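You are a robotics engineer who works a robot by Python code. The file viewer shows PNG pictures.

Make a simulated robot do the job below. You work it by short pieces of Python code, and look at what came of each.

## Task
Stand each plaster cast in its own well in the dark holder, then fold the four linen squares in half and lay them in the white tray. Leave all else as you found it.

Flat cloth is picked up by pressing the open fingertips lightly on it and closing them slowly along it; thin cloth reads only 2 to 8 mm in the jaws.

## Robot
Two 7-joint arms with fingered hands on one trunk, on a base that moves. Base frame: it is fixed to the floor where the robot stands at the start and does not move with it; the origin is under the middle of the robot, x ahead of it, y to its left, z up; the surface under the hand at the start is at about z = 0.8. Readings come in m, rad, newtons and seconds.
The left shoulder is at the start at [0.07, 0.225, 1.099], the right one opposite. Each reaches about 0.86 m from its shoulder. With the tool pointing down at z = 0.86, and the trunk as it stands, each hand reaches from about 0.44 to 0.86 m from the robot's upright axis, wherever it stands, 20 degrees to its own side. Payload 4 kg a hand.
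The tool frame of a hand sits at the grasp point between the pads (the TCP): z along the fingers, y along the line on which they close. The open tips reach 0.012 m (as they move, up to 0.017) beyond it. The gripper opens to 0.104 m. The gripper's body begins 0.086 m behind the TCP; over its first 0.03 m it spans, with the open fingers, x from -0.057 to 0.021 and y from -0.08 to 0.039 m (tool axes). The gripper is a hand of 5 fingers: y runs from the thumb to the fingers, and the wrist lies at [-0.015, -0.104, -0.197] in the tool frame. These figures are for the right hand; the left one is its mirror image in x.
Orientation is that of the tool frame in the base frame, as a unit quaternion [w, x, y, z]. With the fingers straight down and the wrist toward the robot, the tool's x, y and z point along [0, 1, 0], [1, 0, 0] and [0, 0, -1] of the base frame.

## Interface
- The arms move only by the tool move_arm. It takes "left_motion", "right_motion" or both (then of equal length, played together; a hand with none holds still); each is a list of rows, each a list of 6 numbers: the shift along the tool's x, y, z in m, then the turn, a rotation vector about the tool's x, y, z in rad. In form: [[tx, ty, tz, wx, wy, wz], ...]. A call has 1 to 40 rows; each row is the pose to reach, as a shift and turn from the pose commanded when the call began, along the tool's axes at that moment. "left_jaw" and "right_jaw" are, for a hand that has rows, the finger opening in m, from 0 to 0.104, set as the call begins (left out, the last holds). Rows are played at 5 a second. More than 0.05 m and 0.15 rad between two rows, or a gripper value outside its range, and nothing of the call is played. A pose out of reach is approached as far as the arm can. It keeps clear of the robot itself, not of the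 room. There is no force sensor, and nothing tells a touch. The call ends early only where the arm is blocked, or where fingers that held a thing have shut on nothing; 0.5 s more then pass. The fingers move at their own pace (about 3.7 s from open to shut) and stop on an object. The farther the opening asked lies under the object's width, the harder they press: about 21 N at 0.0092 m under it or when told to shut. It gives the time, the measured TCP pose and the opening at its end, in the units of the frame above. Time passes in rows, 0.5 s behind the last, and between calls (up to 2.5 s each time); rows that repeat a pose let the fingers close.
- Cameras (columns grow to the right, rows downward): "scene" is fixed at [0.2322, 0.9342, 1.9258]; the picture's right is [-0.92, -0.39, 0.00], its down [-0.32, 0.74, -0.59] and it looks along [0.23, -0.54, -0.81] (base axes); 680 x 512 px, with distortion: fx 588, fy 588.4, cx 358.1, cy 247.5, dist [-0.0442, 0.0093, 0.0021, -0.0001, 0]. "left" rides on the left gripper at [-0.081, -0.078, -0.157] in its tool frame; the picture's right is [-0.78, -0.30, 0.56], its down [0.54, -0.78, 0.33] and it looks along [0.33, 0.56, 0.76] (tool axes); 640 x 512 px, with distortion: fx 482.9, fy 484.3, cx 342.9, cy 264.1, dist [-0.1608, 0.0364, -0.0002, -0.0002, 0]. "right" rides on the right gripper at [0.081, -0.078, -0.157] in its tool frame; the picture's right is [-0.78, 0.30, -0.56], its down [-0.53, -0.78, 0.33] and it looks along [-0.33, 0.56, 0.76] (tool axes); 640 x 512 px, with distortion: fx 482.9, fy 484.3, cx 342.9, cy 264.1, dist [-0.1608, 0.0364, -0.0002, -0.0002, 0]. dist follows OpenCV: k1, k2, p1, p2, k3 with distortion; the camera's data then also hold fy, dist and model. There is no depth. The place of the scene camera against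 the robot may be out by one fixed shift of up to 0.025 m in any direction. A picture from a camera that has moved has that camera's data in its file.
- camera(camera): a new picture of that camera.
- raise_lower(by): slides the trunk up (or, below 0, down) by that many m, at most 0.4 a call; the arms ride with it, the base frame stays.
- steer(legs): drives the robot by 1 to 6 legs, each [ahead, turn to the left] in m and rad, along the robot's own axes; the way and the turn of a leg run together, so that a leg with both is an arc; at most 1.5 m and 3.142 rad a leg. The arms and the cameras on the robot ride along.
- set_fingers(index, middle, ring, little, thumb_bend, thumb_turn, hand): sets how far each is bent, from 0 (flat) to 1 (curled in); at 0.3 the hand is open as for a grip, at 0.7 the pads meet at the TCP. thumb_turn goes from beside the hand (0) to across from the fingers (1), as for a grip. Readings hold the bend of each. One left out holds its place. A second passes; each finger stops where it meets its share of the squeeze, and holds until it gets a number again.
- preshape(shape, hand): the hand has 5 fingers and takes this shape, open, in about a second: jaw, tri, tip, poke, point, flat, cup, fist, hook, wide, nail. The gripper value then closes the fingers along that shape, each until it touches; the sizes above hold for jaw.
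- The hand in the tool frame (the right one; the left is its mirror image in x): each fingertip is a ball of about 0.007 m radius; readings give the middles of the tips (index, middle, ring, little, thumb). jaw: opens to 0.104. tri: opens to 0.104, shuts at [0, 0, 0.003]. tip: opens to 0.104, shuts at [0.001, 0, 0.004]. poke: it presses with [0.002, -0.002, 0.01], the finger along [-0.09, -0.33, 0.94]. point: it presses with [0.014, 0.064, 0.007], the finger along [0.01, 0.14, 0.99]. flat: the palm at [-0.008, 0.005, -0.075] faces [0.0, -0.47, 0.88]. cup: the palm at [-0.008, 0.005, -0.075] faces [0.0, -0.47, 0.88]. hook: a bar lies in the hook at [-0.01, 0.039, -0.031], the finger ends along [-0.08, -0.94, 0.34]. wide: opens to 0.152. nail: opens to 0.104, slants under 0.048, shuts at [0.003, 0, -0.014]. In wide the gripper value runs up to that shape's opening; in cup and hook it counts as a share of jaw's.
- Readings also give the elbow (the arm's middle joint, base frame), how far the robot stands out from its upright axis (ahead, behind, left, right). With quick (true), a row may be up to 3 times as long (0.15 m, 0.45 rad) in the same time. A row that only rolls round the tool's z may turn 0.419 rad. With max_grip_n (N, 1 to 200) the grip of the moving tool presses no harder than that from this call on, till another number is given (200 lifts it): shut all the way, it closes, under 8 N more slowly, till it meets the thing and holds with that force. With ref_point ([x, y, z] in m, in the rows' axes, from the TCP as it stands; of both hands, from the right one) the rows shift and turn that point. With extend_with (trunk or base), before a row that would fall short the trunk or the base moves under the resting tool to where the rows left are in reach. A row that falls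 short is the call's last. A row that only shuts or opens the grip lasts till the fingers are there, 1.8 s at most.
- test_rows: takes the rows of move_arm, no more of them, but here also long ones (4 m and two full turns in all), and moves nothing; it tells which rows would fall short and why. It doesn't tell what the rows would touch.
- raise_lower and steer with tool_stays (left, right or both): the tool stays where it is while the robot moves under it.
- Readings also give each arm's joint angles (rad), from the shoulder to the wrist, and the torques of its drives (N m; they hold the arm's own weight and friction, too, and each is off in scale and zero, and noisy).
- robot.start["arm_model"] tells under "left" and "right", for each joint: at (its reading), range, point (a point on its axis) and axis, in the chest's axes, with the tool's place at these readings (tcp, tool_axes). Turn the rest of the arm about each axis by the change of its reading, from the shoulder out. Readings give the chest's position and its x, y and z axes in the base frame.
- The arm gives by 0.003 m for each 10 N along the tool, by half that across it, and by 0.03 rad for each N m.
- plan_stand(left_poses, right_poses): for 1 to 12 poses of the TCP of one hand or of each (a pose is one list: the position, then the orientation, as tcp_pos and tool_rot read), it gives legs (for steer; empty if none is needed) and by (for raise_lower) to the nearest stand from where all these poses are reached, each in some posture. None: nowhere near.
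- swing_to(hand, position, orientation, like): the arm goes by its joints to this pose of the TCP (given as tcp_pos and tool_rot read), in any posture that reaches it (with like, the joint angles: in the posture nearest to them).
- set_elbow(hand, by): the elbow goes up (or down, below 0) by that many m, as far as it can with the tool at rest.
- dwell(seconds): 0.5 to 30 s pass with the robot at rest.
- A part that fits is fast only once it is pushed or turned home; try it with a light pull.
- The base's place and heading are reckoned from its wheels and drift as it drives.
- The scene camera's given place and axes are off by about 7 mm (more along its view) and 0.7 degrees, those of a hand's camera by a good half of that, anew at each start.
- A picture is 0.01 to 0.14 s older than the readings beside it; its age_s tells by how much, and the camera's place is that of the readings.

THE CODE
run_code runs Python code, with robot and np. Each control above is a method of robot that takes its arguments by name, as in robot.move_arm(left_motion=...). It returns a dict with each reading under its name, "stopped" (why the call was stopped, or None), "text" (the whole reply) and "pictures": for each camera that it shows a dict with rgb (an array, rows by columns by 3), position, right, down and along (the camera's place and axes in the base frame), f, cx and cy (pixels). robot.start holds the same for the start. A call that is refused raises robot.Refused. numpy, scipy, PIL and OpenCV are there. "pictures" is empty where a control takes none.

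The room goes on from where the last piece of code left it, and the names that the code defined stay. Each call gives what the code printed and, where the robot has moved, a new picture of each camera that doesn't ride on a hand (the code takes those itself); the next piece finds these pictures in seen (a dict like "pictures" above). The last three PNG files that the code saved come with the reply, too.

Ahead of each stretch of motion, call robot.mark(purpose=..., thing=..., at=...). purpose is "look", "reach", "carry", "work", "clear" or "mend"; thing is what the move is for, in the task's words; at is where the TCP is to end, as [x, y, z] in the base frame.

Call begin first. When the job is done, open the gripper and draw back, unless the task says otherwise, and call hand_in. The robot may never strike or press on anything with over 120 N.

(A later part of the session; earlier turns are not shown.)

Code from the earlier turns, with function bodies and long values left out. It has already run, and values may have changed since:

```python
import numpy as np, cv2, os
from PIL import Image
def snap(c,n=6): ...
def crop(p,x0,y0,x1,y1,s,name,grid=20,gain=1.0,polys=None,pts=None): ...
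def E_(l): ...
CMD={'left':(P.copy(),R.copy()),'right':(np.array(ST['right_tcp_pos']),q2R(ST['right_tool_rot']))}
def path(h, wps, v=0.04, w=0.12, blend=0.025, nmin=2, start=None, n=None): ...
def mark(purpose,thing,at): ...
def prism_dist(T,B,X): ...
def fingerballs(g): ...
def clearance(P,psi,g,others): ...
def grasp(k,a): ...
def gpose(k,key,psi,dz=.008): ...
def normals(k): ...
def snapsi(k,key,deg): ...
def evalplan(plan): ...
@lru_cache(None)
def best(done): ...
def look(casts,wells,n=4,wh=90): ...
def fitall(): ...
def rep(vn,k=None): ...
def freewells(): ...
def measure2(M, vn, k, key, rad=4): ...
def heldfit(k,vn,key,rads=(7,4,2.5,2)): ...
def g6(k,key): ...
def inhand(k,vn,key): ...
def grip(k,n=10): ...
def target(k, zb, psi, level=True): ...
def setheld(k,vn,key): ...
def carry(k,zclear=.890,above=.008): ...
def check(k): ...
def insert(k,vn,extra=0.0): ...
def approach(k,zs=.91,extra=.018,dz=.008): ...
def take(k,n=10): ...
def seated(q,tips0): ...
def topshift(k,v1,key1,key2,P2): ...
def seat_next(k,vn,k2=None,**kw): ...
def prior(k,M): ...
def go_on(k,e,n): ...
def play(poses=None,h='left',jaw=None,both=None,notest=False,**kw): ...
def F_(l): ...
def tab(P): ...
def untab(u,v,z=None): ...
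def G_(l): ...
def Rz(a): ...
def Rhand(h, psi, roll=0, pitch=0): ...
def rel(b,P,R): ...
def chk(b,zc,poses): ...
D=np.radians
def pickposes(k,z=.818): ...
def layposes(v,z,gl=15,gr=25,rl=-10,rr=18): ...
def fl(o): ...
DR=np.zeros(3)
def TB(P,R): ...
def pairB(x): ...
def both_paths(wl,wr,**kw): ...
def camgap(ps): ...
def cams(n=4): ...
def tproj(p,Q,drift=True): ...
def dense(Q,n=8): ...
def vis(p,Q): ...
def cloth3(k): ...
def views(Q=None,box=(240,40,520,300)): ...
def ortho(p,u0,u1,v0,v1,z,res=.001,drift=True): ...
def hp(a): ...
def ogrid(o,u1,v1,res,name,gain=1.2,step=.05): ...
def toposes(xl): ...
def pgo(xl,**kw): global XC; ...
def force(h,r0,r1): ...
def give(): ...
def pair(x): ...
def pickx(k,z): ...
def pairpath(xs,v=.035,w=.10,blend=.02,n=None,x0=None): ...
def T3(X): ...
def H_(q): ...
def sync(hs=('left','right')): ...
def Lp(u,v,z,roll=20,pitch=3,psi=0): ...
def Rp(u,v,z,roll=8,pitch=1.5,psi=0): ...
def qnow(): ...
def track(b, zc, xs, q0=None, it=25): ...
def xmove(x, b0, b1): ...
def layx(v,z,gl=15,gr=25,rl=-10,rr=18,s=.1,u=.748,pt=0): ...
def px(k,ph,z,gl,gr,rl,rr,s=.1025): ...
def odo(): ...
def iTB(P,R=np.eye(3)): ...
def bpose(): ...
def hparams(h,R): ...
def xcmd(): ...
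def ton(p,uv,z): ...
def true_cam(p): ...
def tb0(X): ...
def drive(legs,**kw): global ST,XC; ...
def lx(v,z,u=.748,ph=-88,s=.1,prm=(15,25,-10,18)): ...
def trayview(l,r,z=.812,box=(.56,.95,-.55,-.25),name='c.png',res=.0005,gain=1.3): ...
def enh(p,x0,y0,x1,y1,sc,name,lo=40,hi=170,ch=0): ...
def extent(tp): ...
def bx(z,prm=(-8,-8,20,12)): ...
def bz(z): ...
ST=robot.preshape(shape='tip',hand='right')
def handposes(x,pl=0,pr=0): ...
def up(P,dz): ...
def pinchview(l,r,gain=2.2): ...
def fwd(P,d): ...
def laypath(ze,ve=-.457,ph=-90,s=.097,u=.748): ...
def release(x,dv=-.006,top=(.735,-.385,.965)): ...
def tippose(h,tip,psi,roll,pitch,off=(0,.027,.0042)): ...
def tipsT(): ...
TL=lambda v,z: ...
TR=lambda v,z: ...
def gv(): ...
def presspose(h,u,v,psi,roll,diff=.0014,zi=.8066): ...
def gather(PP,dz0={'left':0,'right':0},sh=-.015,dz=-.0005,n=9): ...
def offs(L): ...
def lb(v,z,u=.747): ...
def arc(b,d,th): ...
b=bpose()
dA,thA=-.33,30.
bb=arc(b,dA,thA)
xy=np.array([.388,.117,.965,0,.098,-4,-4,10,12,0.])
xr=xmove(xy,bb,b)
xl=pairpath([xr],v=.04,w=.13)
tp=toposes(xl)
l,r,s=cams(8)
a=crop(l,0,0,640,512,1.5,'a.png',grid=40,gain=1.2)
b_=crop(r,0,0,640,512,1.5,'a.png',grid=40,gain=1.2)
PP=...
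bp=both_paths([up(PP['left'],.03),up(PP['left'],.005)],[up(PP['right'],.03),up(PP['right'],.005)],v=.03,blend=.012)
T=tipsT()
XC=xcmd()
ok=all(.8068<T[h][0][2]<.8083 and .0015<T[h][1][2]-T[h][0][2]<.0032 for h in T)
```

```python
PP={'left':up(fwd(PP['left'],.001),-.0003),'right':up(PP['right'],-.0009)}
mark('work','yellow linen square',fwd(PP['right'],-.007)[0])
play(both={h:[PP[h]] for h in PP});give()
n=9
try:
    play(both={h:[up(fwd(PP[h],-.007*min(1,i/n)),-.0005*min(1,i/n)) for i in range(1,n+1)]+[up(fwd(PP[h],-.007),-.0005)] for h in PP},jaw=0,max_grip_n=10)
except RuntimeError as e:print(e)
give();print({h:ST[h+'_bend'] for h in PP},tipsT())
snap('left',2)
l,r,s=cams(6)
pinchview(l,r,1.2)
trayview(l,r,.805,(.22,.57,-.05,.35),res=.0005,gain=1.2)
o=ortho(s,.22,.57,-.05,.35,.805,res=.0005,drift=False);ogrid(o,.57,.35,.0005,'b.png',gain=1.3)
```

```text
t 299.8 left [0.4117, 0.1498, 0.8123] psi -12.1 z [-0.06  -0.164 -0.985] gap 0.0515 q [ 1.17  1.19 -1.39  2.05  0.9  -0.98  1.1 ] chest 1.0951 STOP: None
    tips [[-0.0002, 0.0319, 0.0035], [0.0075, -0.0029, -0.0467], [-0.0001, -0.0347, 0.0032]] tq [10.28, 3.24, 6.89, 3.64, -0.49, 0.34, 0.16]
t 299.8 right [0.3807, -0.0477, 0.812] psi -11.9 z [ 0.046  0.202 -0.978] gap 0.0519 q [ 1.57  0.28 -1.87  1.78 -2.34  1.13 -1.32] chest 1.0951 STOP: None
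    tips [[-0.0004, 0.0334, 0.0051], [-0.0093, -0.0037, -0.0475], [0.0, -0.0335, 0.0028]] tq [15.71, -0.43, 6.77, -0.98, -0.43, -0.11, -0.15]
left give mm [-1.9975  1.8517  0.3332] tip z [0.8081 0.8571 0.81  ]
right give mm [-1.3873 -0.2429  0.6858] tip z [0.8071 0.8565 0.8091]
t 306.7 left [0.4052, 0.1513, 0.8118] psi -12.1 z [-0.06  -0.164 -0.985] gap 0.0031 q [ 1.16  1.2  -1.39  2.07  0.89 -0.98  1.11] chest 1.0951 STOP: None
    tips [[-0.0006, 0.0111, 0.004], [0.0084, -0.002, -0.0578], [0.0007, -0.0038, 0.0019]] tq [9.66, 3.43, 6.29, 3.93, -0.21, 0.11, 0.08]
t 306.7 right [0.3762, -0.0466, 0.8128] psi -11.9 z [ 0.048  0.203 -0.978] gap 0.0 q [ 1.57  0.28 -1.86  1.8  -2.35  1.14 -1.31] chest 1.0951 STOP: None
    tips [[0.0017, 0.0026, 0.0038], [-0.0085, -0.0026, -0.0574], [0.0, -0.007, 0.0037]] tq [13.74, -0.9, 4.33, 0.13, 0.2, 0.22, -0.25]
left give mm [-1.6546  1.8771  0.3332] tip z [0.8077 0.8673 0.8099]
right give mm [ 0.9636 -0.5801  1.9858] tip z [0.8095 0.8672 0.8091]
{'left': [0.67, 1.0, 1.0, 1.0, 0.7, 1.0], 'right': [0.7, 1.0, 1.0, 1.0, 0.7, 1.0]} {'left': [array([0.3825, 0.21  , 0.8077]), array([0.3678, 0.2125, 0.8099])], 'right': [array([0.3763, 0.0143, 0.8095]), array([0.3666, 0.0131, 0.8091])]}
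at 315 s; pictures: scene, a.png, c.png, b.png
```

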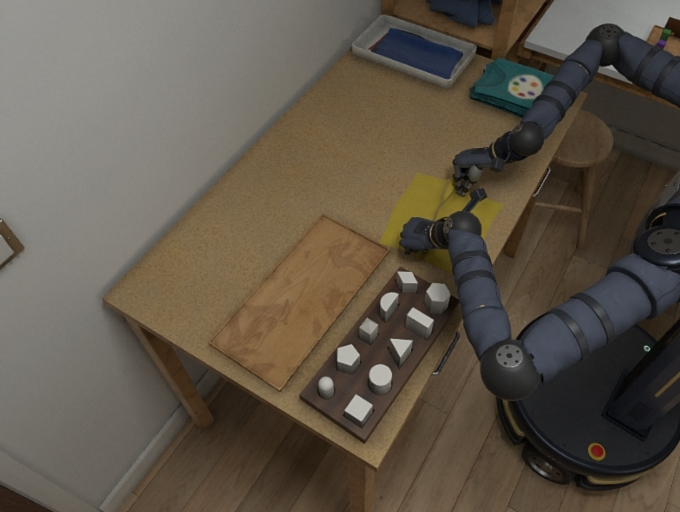

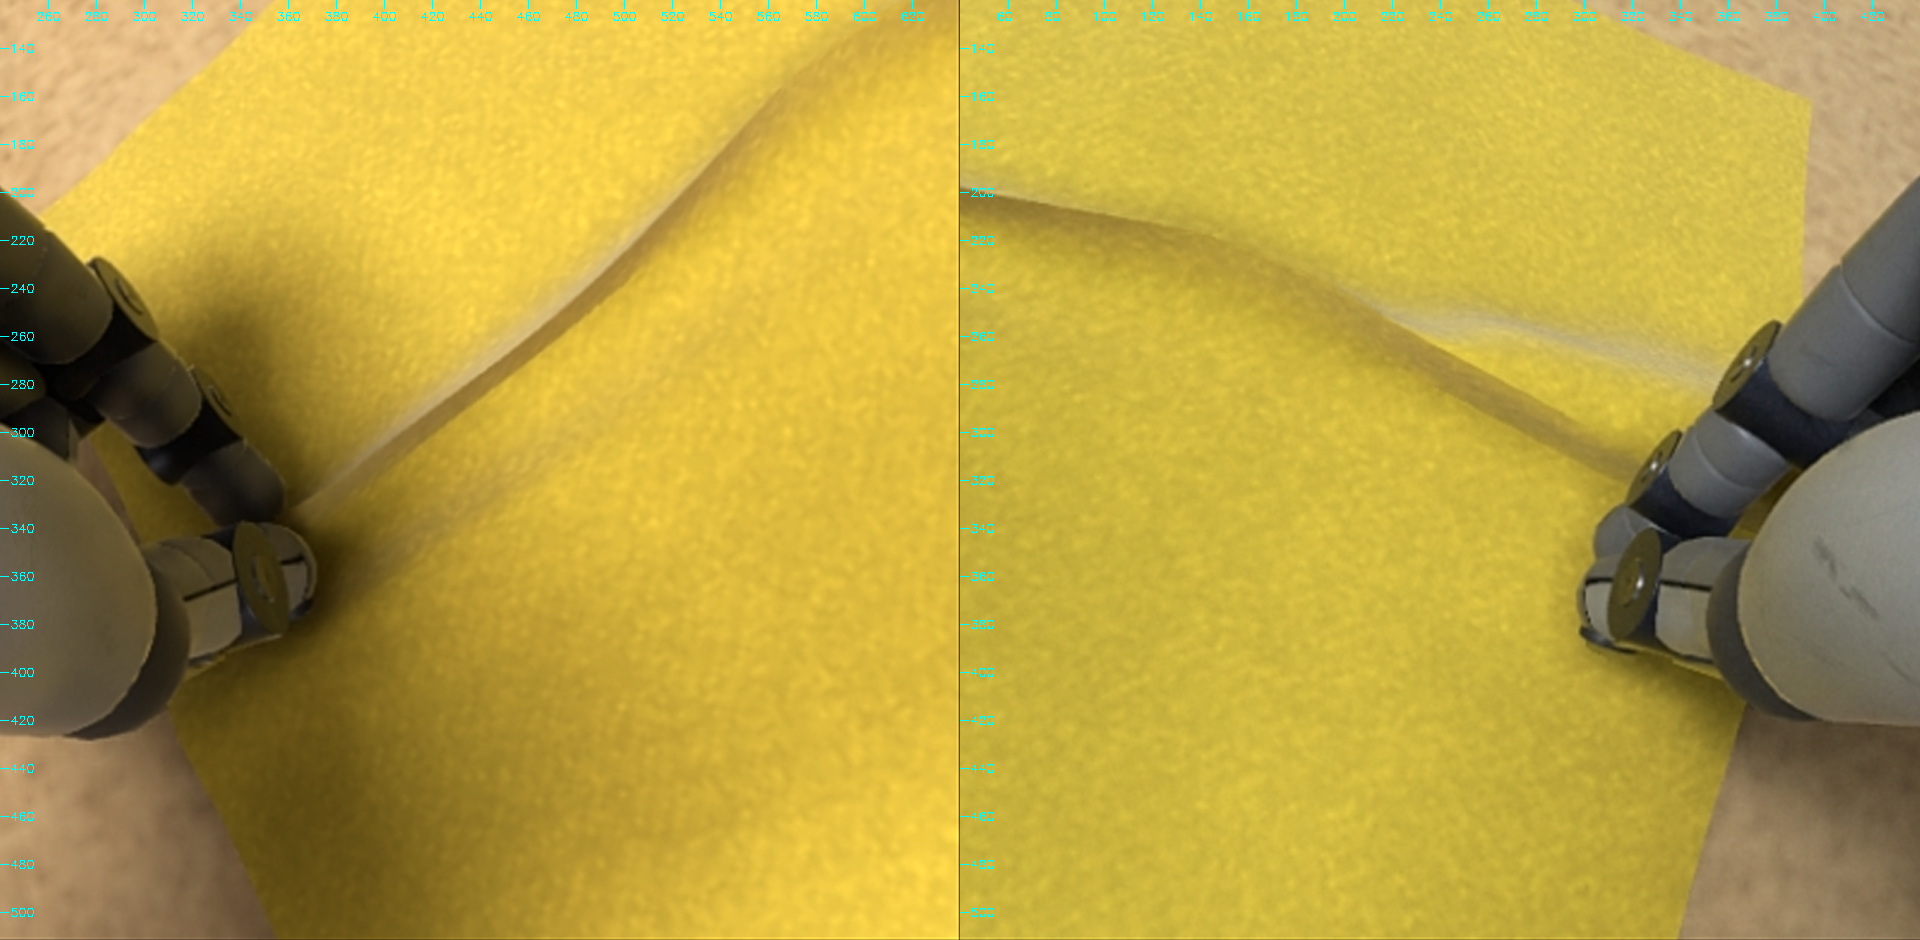

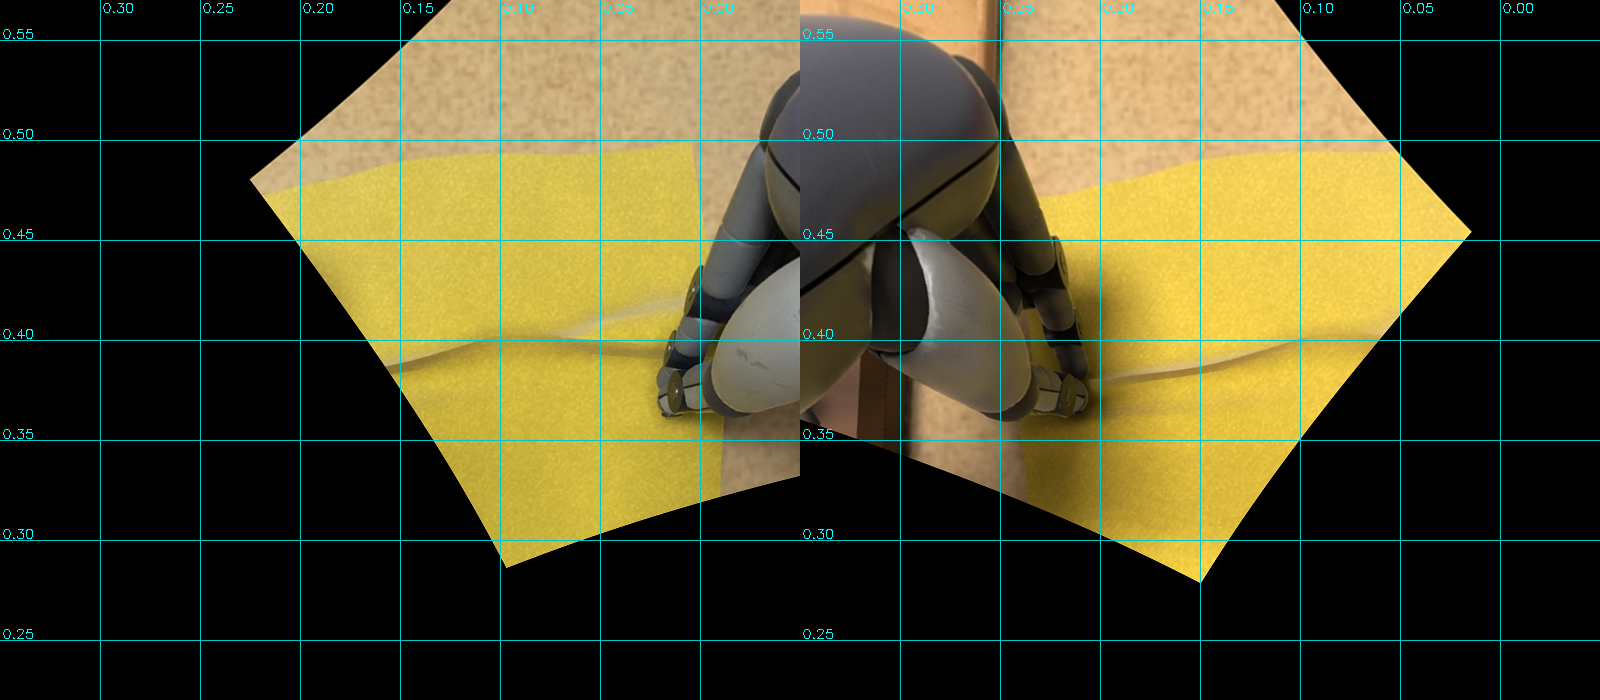

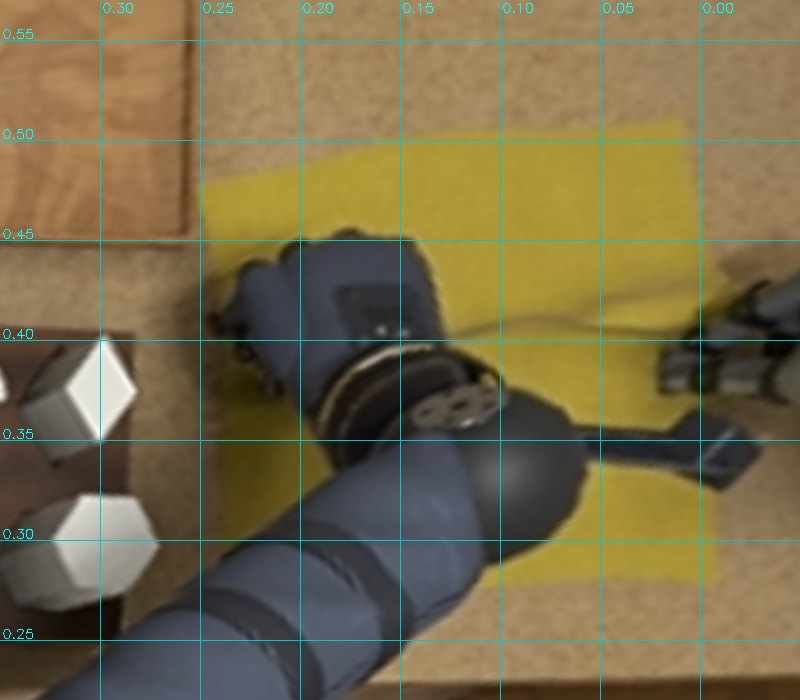

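```python
pl=iTB(CMD['left'][0])[0];pr=iTB(CMD['right'][0])[0];print(pl,pr)
wl=[Lp(.376,.209,.846,10,0,-1)]
bp={'left':path('left',wl,v=.01,n=6),'right':[Rp(.371,.012,.835,12,0,-3),Rp(.373,.012,.848,11,-.3,-2)]+path('right',[Rp(.384,.016,.85,8,-.5,-1)],start=Rp(.373,.012,.848,11,-.3,-2),n=4)}
print(camgap(bp))
mark('mend','yellow linen square',bp['right'][-1][0])
try:
    play(both=bp,jaw={'right':.052})
except RuntimeError as e:print(e)
give();print({h:ST[h+'_bend'] for h in PP},tipsT())
l,r,s=cams(6)
pinchview(l,r,1.2)
trayview(l,r,.805,(.22,.57,-.05,.35),res=.0005,gain=1.2)
o=ortho(s,.22,.57,-.05,.35,.805,res=.0005,drift=False);ogrid(o,.57,.35,.0005,'b.png',gain=1.3)
```

```text
[0.3735 0.2103 0.8115] [0.3725 0.0124 0.8108]
[0.052 0.051 0.047 0.04  0.035 0.033]
t 317.7 left [0.4072, 0.1495, 0.8456] psi -10.0 z [-0.029 -0.17  -0.985] gap 0.0031 q [ 1.2   1.21 -1.34  2.12  0.91 -1.06  1.15] chest 1.0951 STOP: None
    tips [[-0.0006, 0.0111, 0.004], [0.0084, -0.002, -0.0578], [0.0007, -0.0038, 0.0019]] tq [10.92, 3.08, 7.91, 3.37, -0.68, 0.63, 0.18]
t 317.7 right [0.3857, -0.0442, 0.8492] psi -9.6 z [ 0.023  0.142 -0.99 ] gap 0.0512 q [ 1.66  0.25 -1.83  1.76 -2.21  1.18 -1.44] chest 1.0951 STOP: None
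    tips [[0.0004, 0.0329, 0.0038], [-0.0078, -0.0042, -0.0468], [-0.0005, -0.0338, 0.0038]] tq [16.88, 0.33, 7.58, -0.63, -0.81, -0.09, -0.02]
left give mm [-1.9074  1.7875 -0.4   ] tip z [0.8418 0.9011 0.8436]
right give mm [-1.452   0.0014 -0.8   ] tip z [0.8455 0.8944 0.8454]
{'left': [0.67, 1.0, 1.0, 1.0, 0.7, 1.0], 'right': [0.5, 0.93, 0.95, 0.96, 0.51, 1.0]} {'left': [array([0.3849, 0.209 , 0.8418]), array([0.37  , 0.2109, 0.8436])], 'right': [array([0.4155, 0.0163, 0.8455]), array([0.3488, 0.0162, 0.8454])]}
at 318 s; pictures: scene, a.png, c.png, b.png
```

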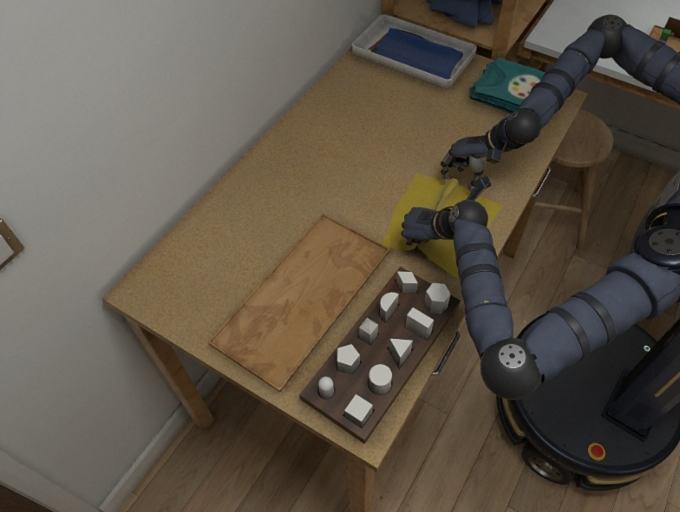

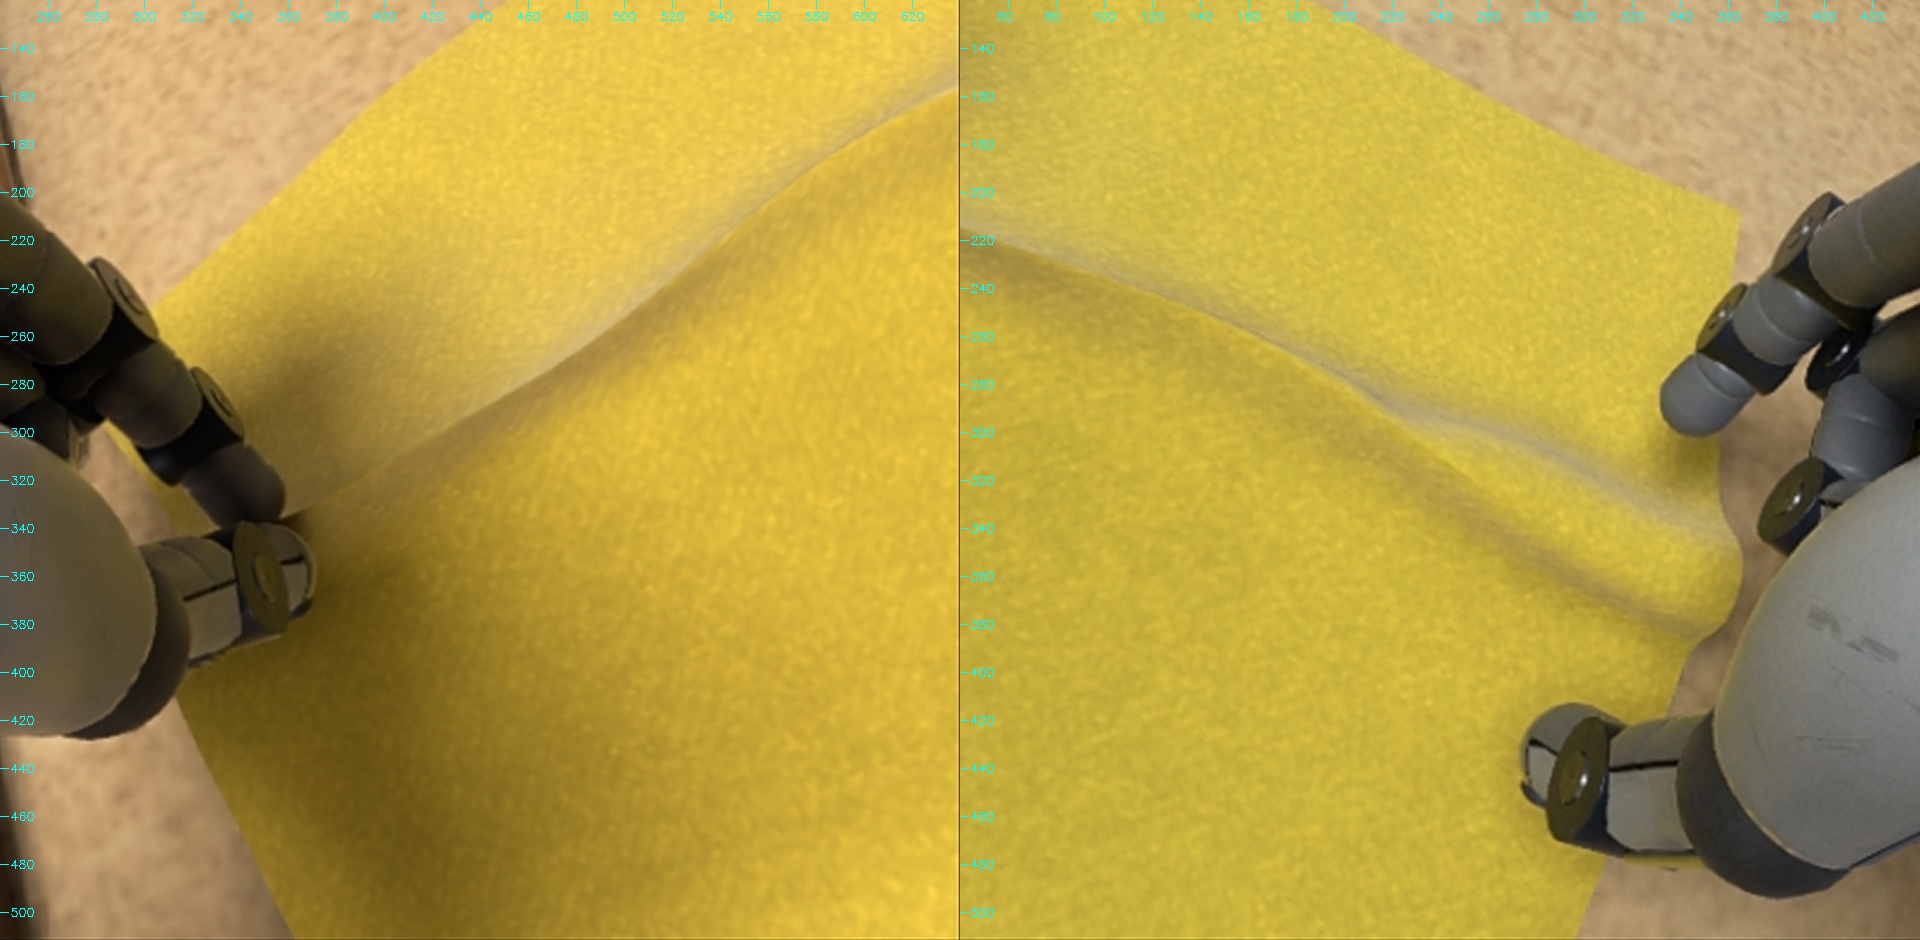

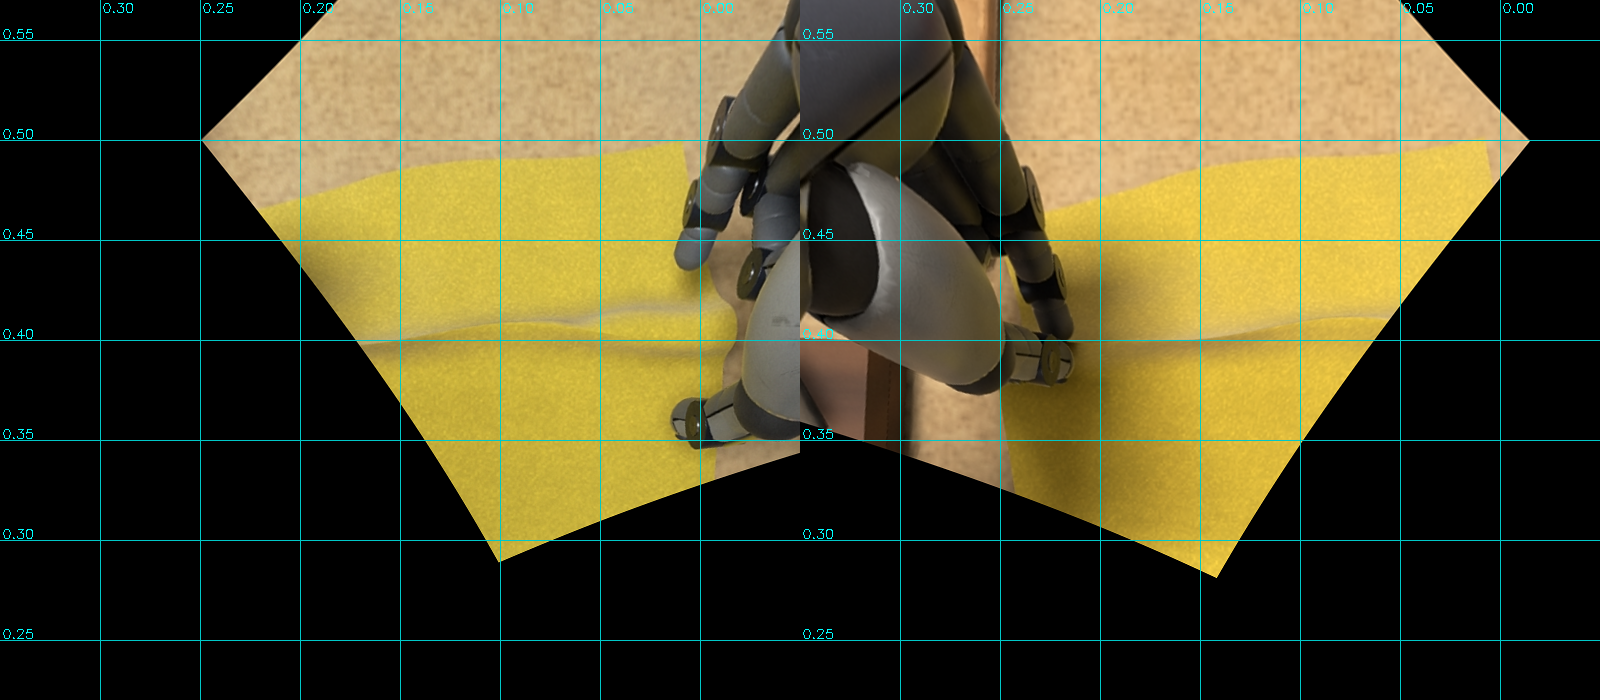

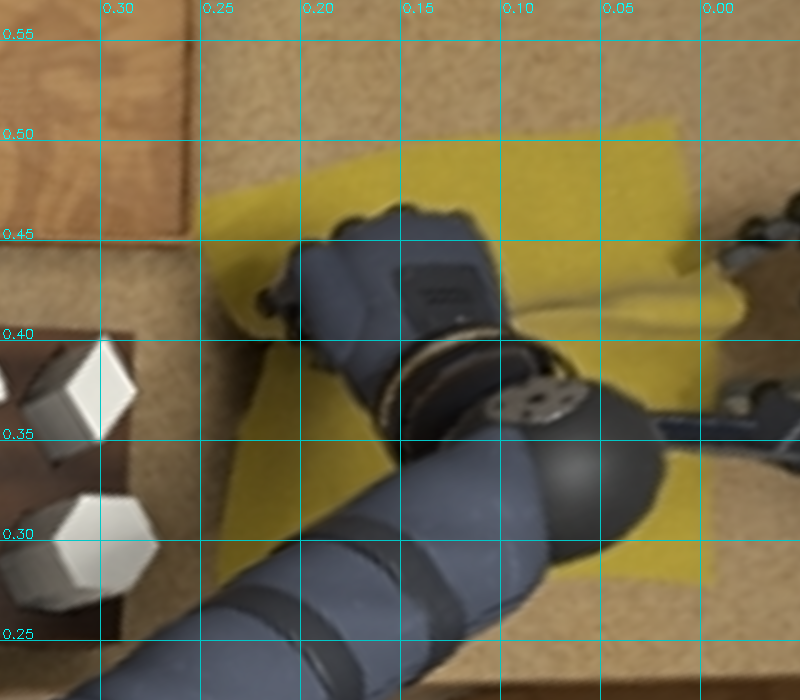

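```python
PR=presspose('right',.3855,.021,0,10,diff=.0007,zi=.8072)
mark('mend','yellow linen square',PR[0])
play([up(PR,d_) for d_ in(.027,.012,.003,0)],'right',jaw=.058);give();print(tipsT())
```

```text
right pitch -0.75 z 0.8115
t 318.8 right [0.3885, -0.0398, 0.8118] psi -8.7 z [ 0.019  0.171 -0.985] gap 0.0564 q [ 1.58  0.24 -1.86  1.72 -2.29  1.1  -1.42] chest 1.0951 STOP: None
    tips [[0.0, 0.0347, 0.0035], [-0.0078, -0.0042, -0.0468], [0.0002, -0.0359, 0.003]] tq [15.41, -1.22, 6.52, -0.78, -0.64, -0.25, 0.0]
left give mm [-2.1074  1.5875 -0.4   ] tip z [0.8418 0.9011 0.8436]
right give mm [-0.9074 -0.3063  0.3034] tip z [0.8081 0.8566 0.8091]
{'left': [array([0.3847, 0.2087, 0.8418]), array([0.3699, 0.2107, 0.8436])], 'right': [array([0.4193, 0.0213, 0.8081]), array([0.3487, 0.0211, 0.8091])]}
at 319 s; pictures: scene
```

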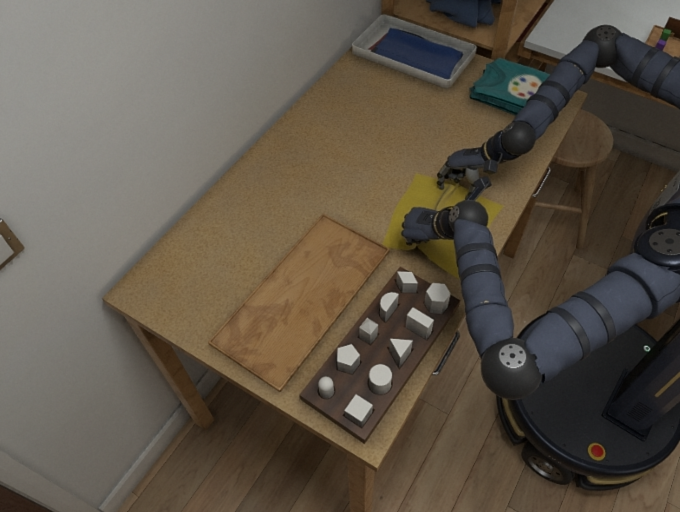

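```python
n=10
mark('mend','yellow linen square',fwd(PR,.02)[0])
try:
    play([up(fwd(PR,.02*min(1,i/n)),-.0002) for i in range(1,n+1)]+[up(fwd(PR,.02),-.0002)],'right',jaw=0,max_grip_n=10)
except RuntimeError as e:print(e)
give();print({h:ST[h+'_bend'] for h in PP},tipsT())
snap('right',2)
l,r,s=cams(6)
pinchview(l,r,1.2)
trayview(l,r,.805,(.22,.57,-.05,.35),res=.0005,gain=1.2)
o=ortho(s,.22,.57,-.05,.35,.805,res=.0005,drift=False);ogrid(o,.57,.35,.0005,'b.png',gain=1.3)
```

```text
t 321.5 right [0.4064, -0.0425, 0.8123] psi -8.7 z [ 0.016  0.171 -0.985] gap 0.0099 q [ 1.58  0.22 -1.86  1.65 -2.26  1.07 -1.48] chest 1.0951 STOP: None
    tips [[-0.0006, 0.0168, 0.0044], [-0.0078, -0.0042, -0.0468], [-0.0003, -0.0103, 0.004]] tq [16.17, -0.37, 5.81, -1.63, -0.93, -0.03, 0.0]
left give mm [-2.5074  1.7875 -0.3   ] tip z [0.8419 0.9012 0.8437]
right give mm [-2.7736  0.043   1.0034] tip z [0.8077 0.8571 0.8084]
{'left': [0.67, 1.0, 1.0, 1.0, 0.7, 1.0], 'right': [0.62, 0.93, 0.95, 0.96, 0.69, 1.0]} {'left': [array([0.3843, 0.2089, 0.8419]), array([0.3695, 0.2108, 0.8437])], 'right': [array([0.4195, 0.0209, 0.8077]), array([0.3924, 0.021 , 0.8084])]}
at 322 s; pictures: scene, a.png, c.png, b.png
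```

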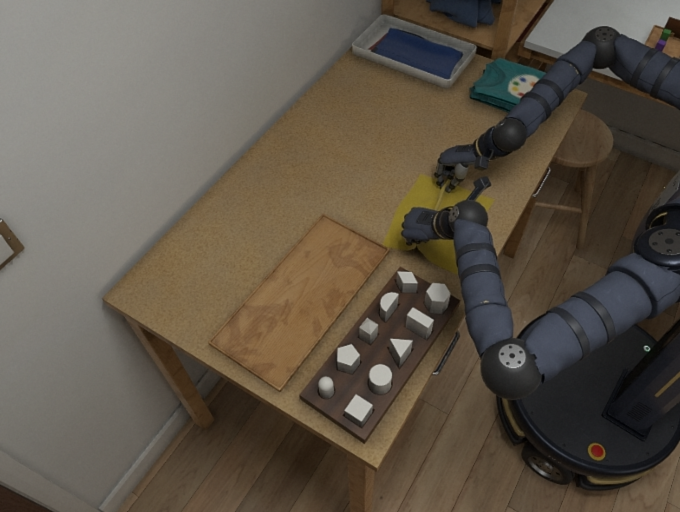

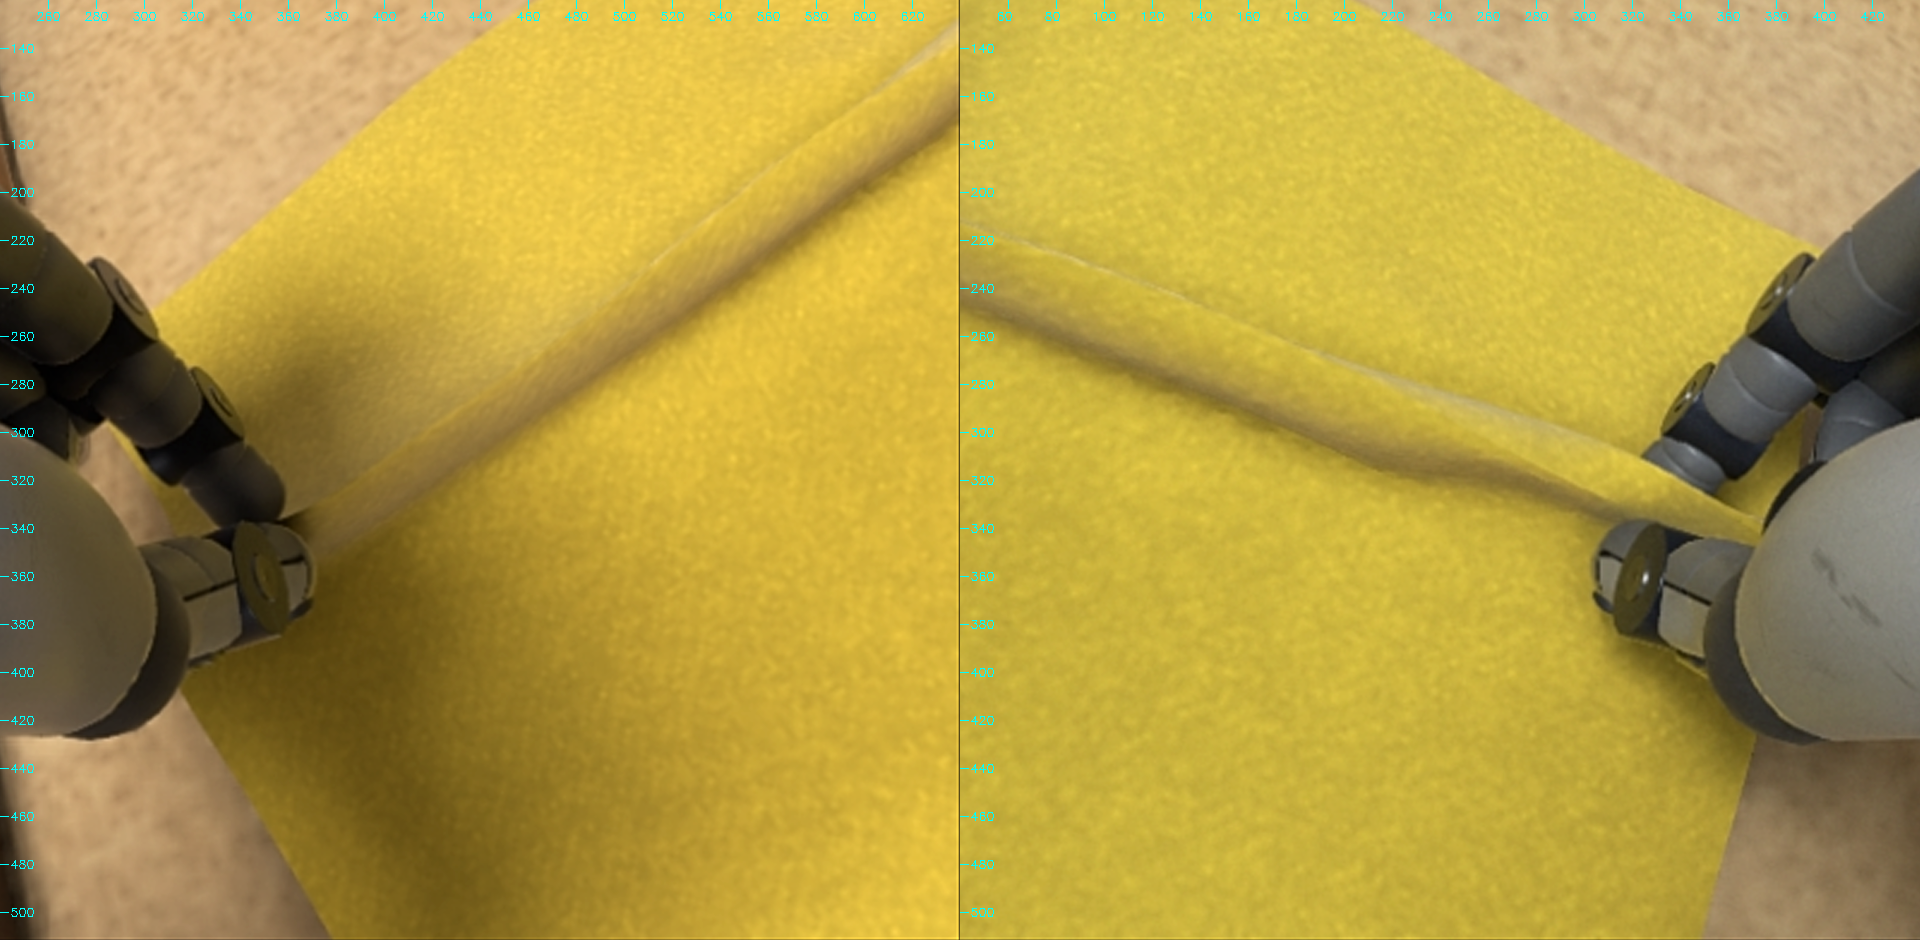

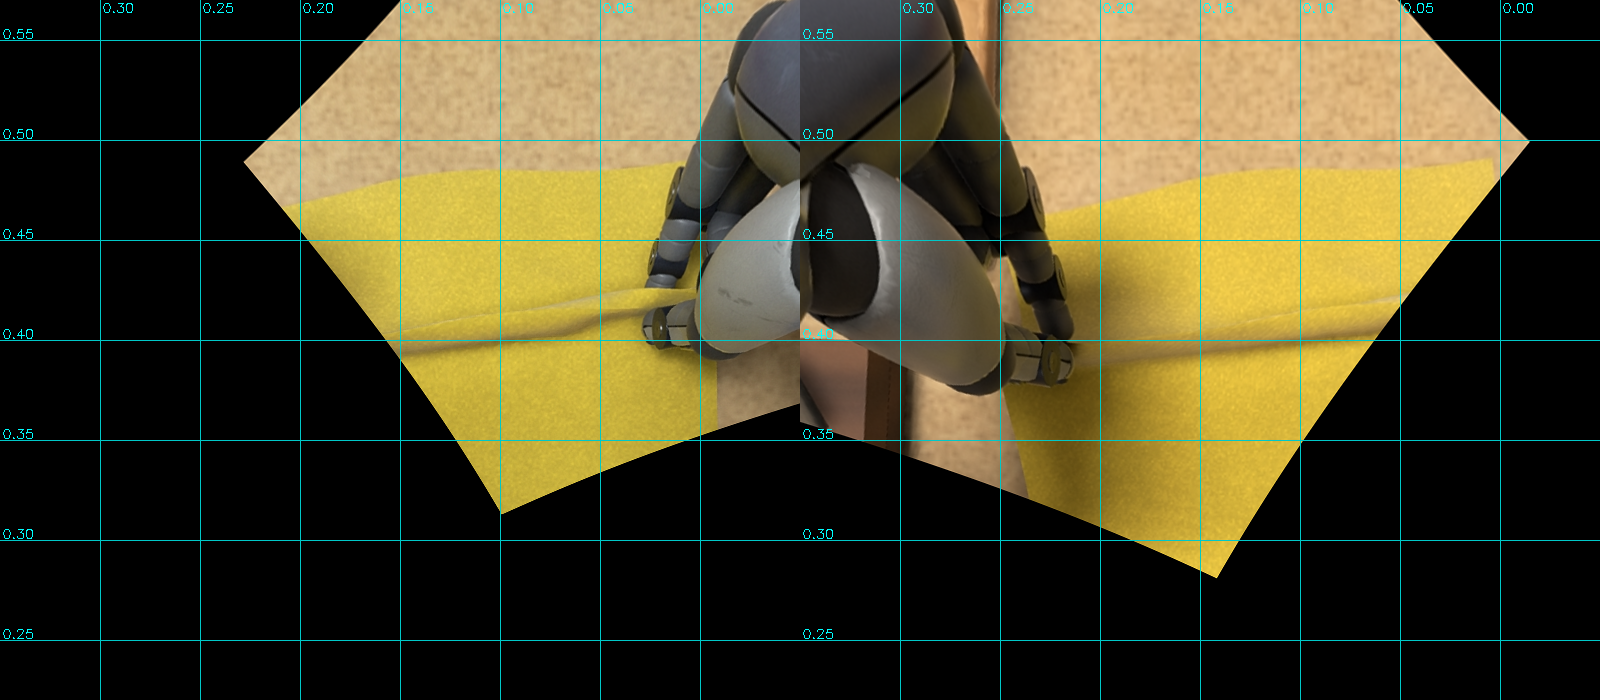

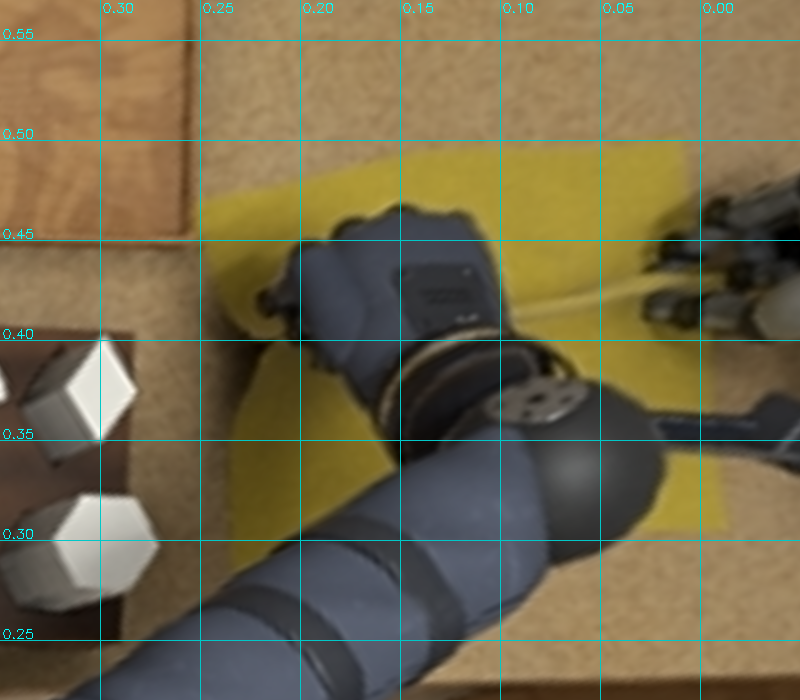

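```python
P1=up(fwd(PR,.02),.001)
mark('work','yellow linen square',Rp(.385,.019,.85)[0])
try:play([P1]*2,'right',jaw=0,max_grip_n=10)
except RuntimeError as e:print(e)
t=np.array(ST['right_fingertips']);dist=np.linalg.norm(t[0]-t[4]);print(dist,ST['right_bend'])
if dist<.016:
    bp={'left':path('left',[Lp(.38,.211,.852,10,0,-1)],n=5),'right':path('right',[Rp(.388,.019,.852,11,0,0)],v=.01,n=5)}
    try:play(both=bp)
    except RuntimeError as e:print(e)
XC=xcmd();print({h:ST[h+'_bend'] for h in PP},tipsT(),XC)
l,r,s=cams(6)
pinchview(l,r,1.2)
```

```text
t 323.2 right [0.4083, -0.043, 0.812] psi -8.7 z [ 0.017  0.172 -0.985] gap 0.0061 q [ 1.58  0.22 -1.86  1.64 -2.26  1.07 -1.48] chest 1.0951 STOP: None
    tips [[0.0012, 0.0123, 0.0035], [-0.0076, -0.002, -0.0579], [0.0001, -0.002, 0.0021]] tq [17.68, -0.56, 7.59, -1.08, -0.7, -0.2, -0.08]
0.014410412901787373 [0.66, 1.0, 1.0, 1.0, 0.7, 1.0]
t 324.9 left [0.4115, 0.1506, 0.8517] psi -10.0 z [-0.029 -0.17  -0.985] gap 0.0031 q [ 1.22  1.21 -1.34  2.1   0.93 -1.07  1.13] chest 1.0951 STOP: None
    tips [[-0.0006, 0.0111, 0.004], [0.0084, -0.002, -0.0578], [0.0007, -0.0038, 0.0019]] tq [11.98, 2.97, 8.15, 3.42, -0.66, 0.6, 0.17]
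t 324.9 right [0.3905, -0.0424, 0.8513] psi -8.7 z [ 0.039  0.186 -0.982] gap 0.0061 q [ 1.64  0.27 -1.82  1.76 -2.23  1.13 -1.44] chest 1.0951 STOP: None
    tips [[0.0012, 0.0123, 0.0035], [-0.0076, -0.0022, -0.0591], [0.0001, -0.002, 0.0021]] tq [16.52, 0.14, 7.01, -1.07, -0.85, -0.26, 0.0]
{'left': [0.67, 1.0, 1.0, 1.0, 0.7, 1.0], 'right': [0.66, 1.0, 1.0, 1.0, 0.7, 1.0]} {'left': [array([0.389 , 0.2107, 0.8479]), array([0.3741, 0.2127, 0.8497])], 'right': [array([0.3994, 0.0202, 0.8482]), array([0.385 , 0.0188, 0.8492])]} [ 0.384   0.115   0.852   2.3859  0.0961 -3.3859 -2.3859 10.     11.     -0.    ]
at 325 s; pictures: scene, a.png
```

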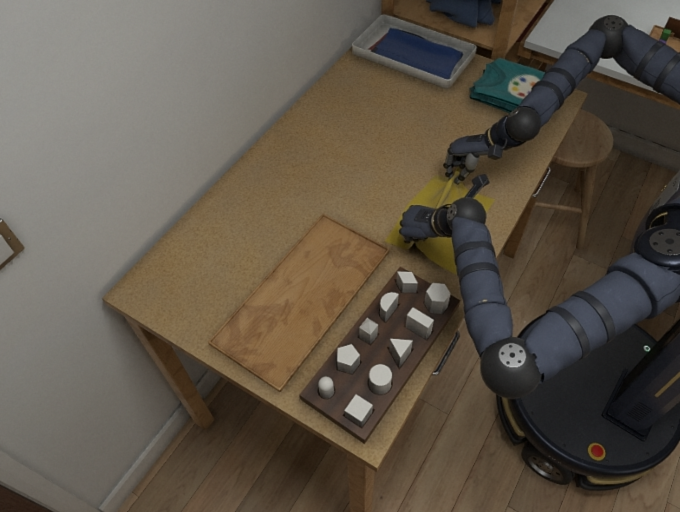

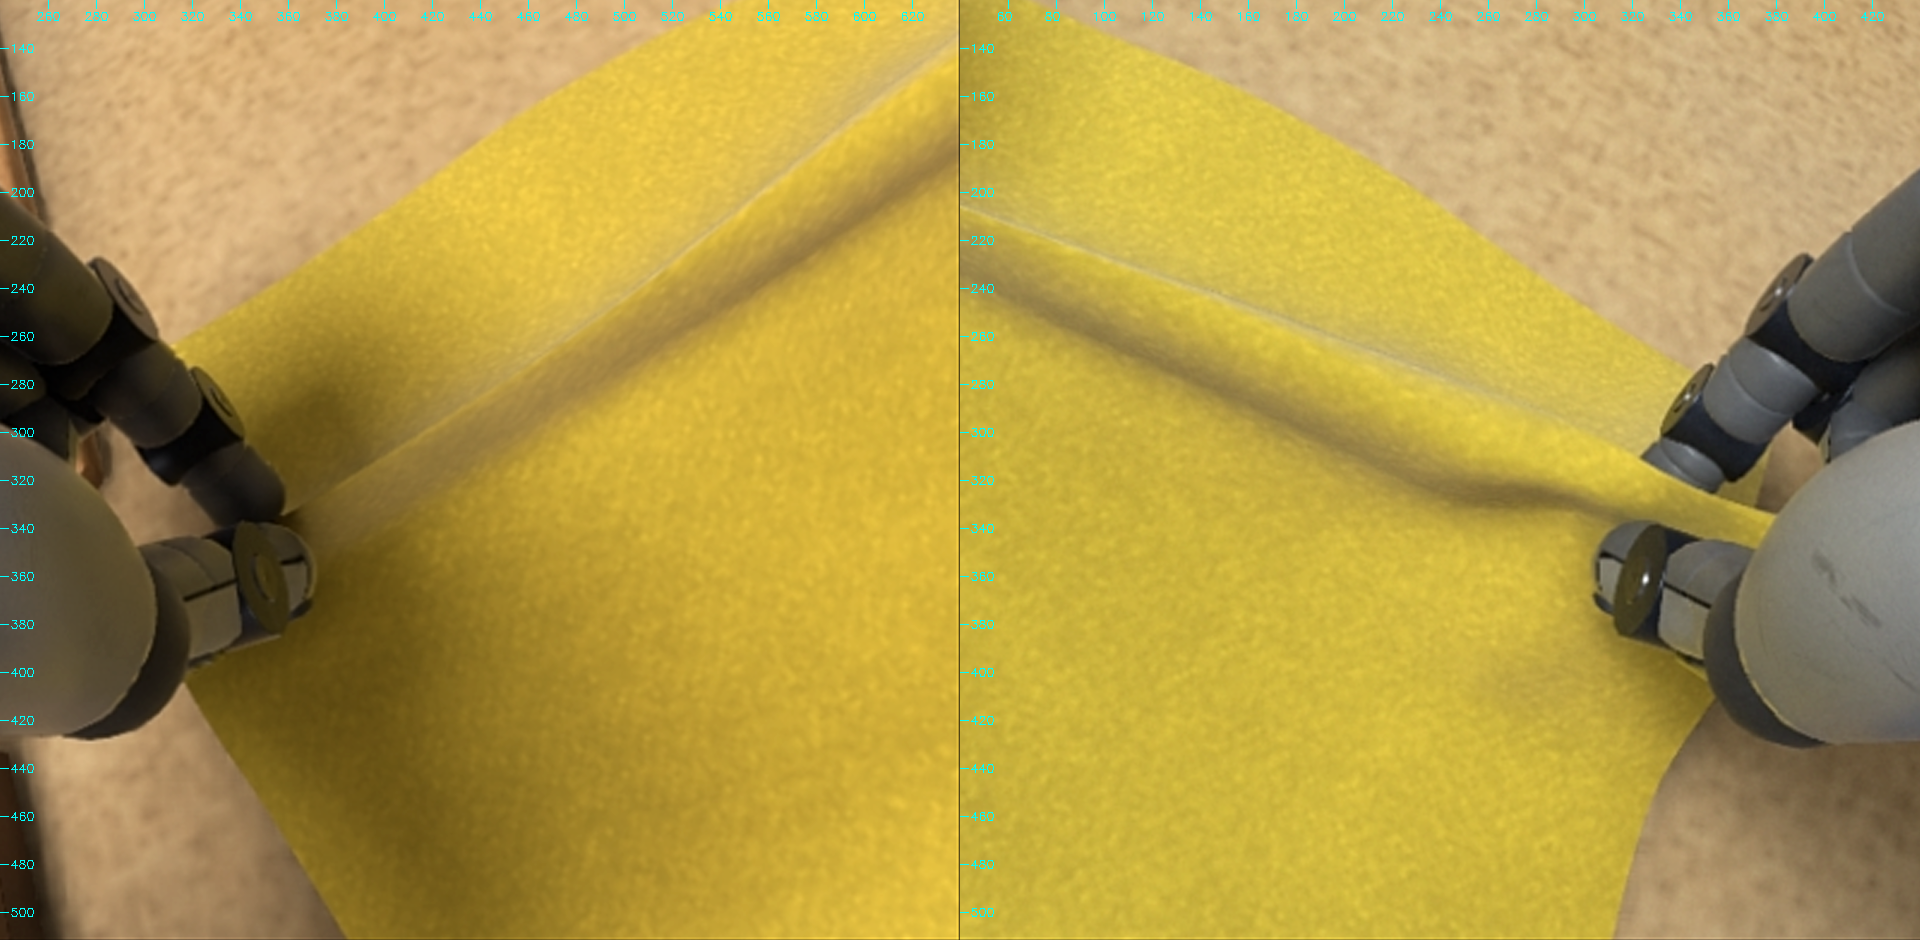

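```python
b=bpose();dB,thB=.34,-29.5;bl=arc(b,dB,thB);print(b,bl)
def ly(v,z,u=.747):return np.array([u,v,z,-88,.0965,-1,9,-6,16,0.])
xp=ly(-.25,.98,.74);xr=xmove(xp,bl,b);print(xr)
x1=XC.copy();x1[2]=.95;x1[3]=-3
xl=pairpath([x1,xr],v=.026,w=.11,blend=.025)
o1,q=track(b,1.095,xl);o2,q=track(bl,1.095,[ly(-.285,.935),ly(-.42,.885),ly(-.455,.838)],q,it=40)
print(len(xl),camgap(toposes(xl)).min(),'L',np.round([r_['left'][0] for r_ in o1+o2],2),'R',np.round([r_['right'][0] for r_ in o1+o2],2),extent(toposes([ly(-.3,.9)]))['left'][1])
assert min(min(r_['left'][0],r_['right'][0]) for r_ in o1+o2)>.12 and camgap(toposes(xl)).min()>.02
mark('carry','yellow linen square',pairB(xp)['right'][0])
try:pgo(xl)
except RuntimeError as e:print(e)
l,r,s=views(box=(340,110,520,270))
```

```text
[-0.1565 -0.0045 -4.3926] [  0.1612  -0.1147 -33.8926]
[  0.4139   0.1628   0.98   -58.5      0.0965  -1.       9.      -6.      16.       0.    ]
15 0.03 L [0.41 0.42 0.43 0.45 0.49 0.56 0.63 0.71 0.78 0.81 0.8  0.79 0.77 0.75 0.74 0.83 0.77 0.55] R [0.66 0.67 0.67 0.67 0.65 0.62 0.58 0.53 0.47 0.41 0.35 0.29 0.22 0.16 0.14 0.19 0.49 0.52] [ 0.897 -0.196  1.105]
t 328.5 left [0.5263, 0.1345, 0.9799] psi -68.3 z [ 0.101  0.038 -0.994] gap 0.0031 q [ 1.48  0.87 -1.17  1.38  1.66 -1.27 -0.52] chest 1.0948 STOP: None
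    tips [[-0.0006, 0.0111, 0.004], [0.0084, -0.002, -0.0578], [0.0007, -0.0038, 0.0019]] tq [17.7, 0.45, 7.84, 2.53, -0.04, 0.93, 0.16]
t 328.5 right [0.347, 0.0583, 0.9789] psi -58.2 z [ 0.239  0.143 -0.96 ] gap 0.0061 q [ 1.88 -0.23 -1.64  1.5  -1.86  1.83 -0.61] chest 1.0948 STOP: None
    tips [[0.0012, 0.0123, 0.0035], [-0.0076, -0.0022, -0.0591], [-0.001, -0.0018, 0.0022]] tq [14.32, 2.56, 6.35, -2.9, -0.59, 0.41, -0.13]
at 329 s; pictures: scene, a.png, b.png
```

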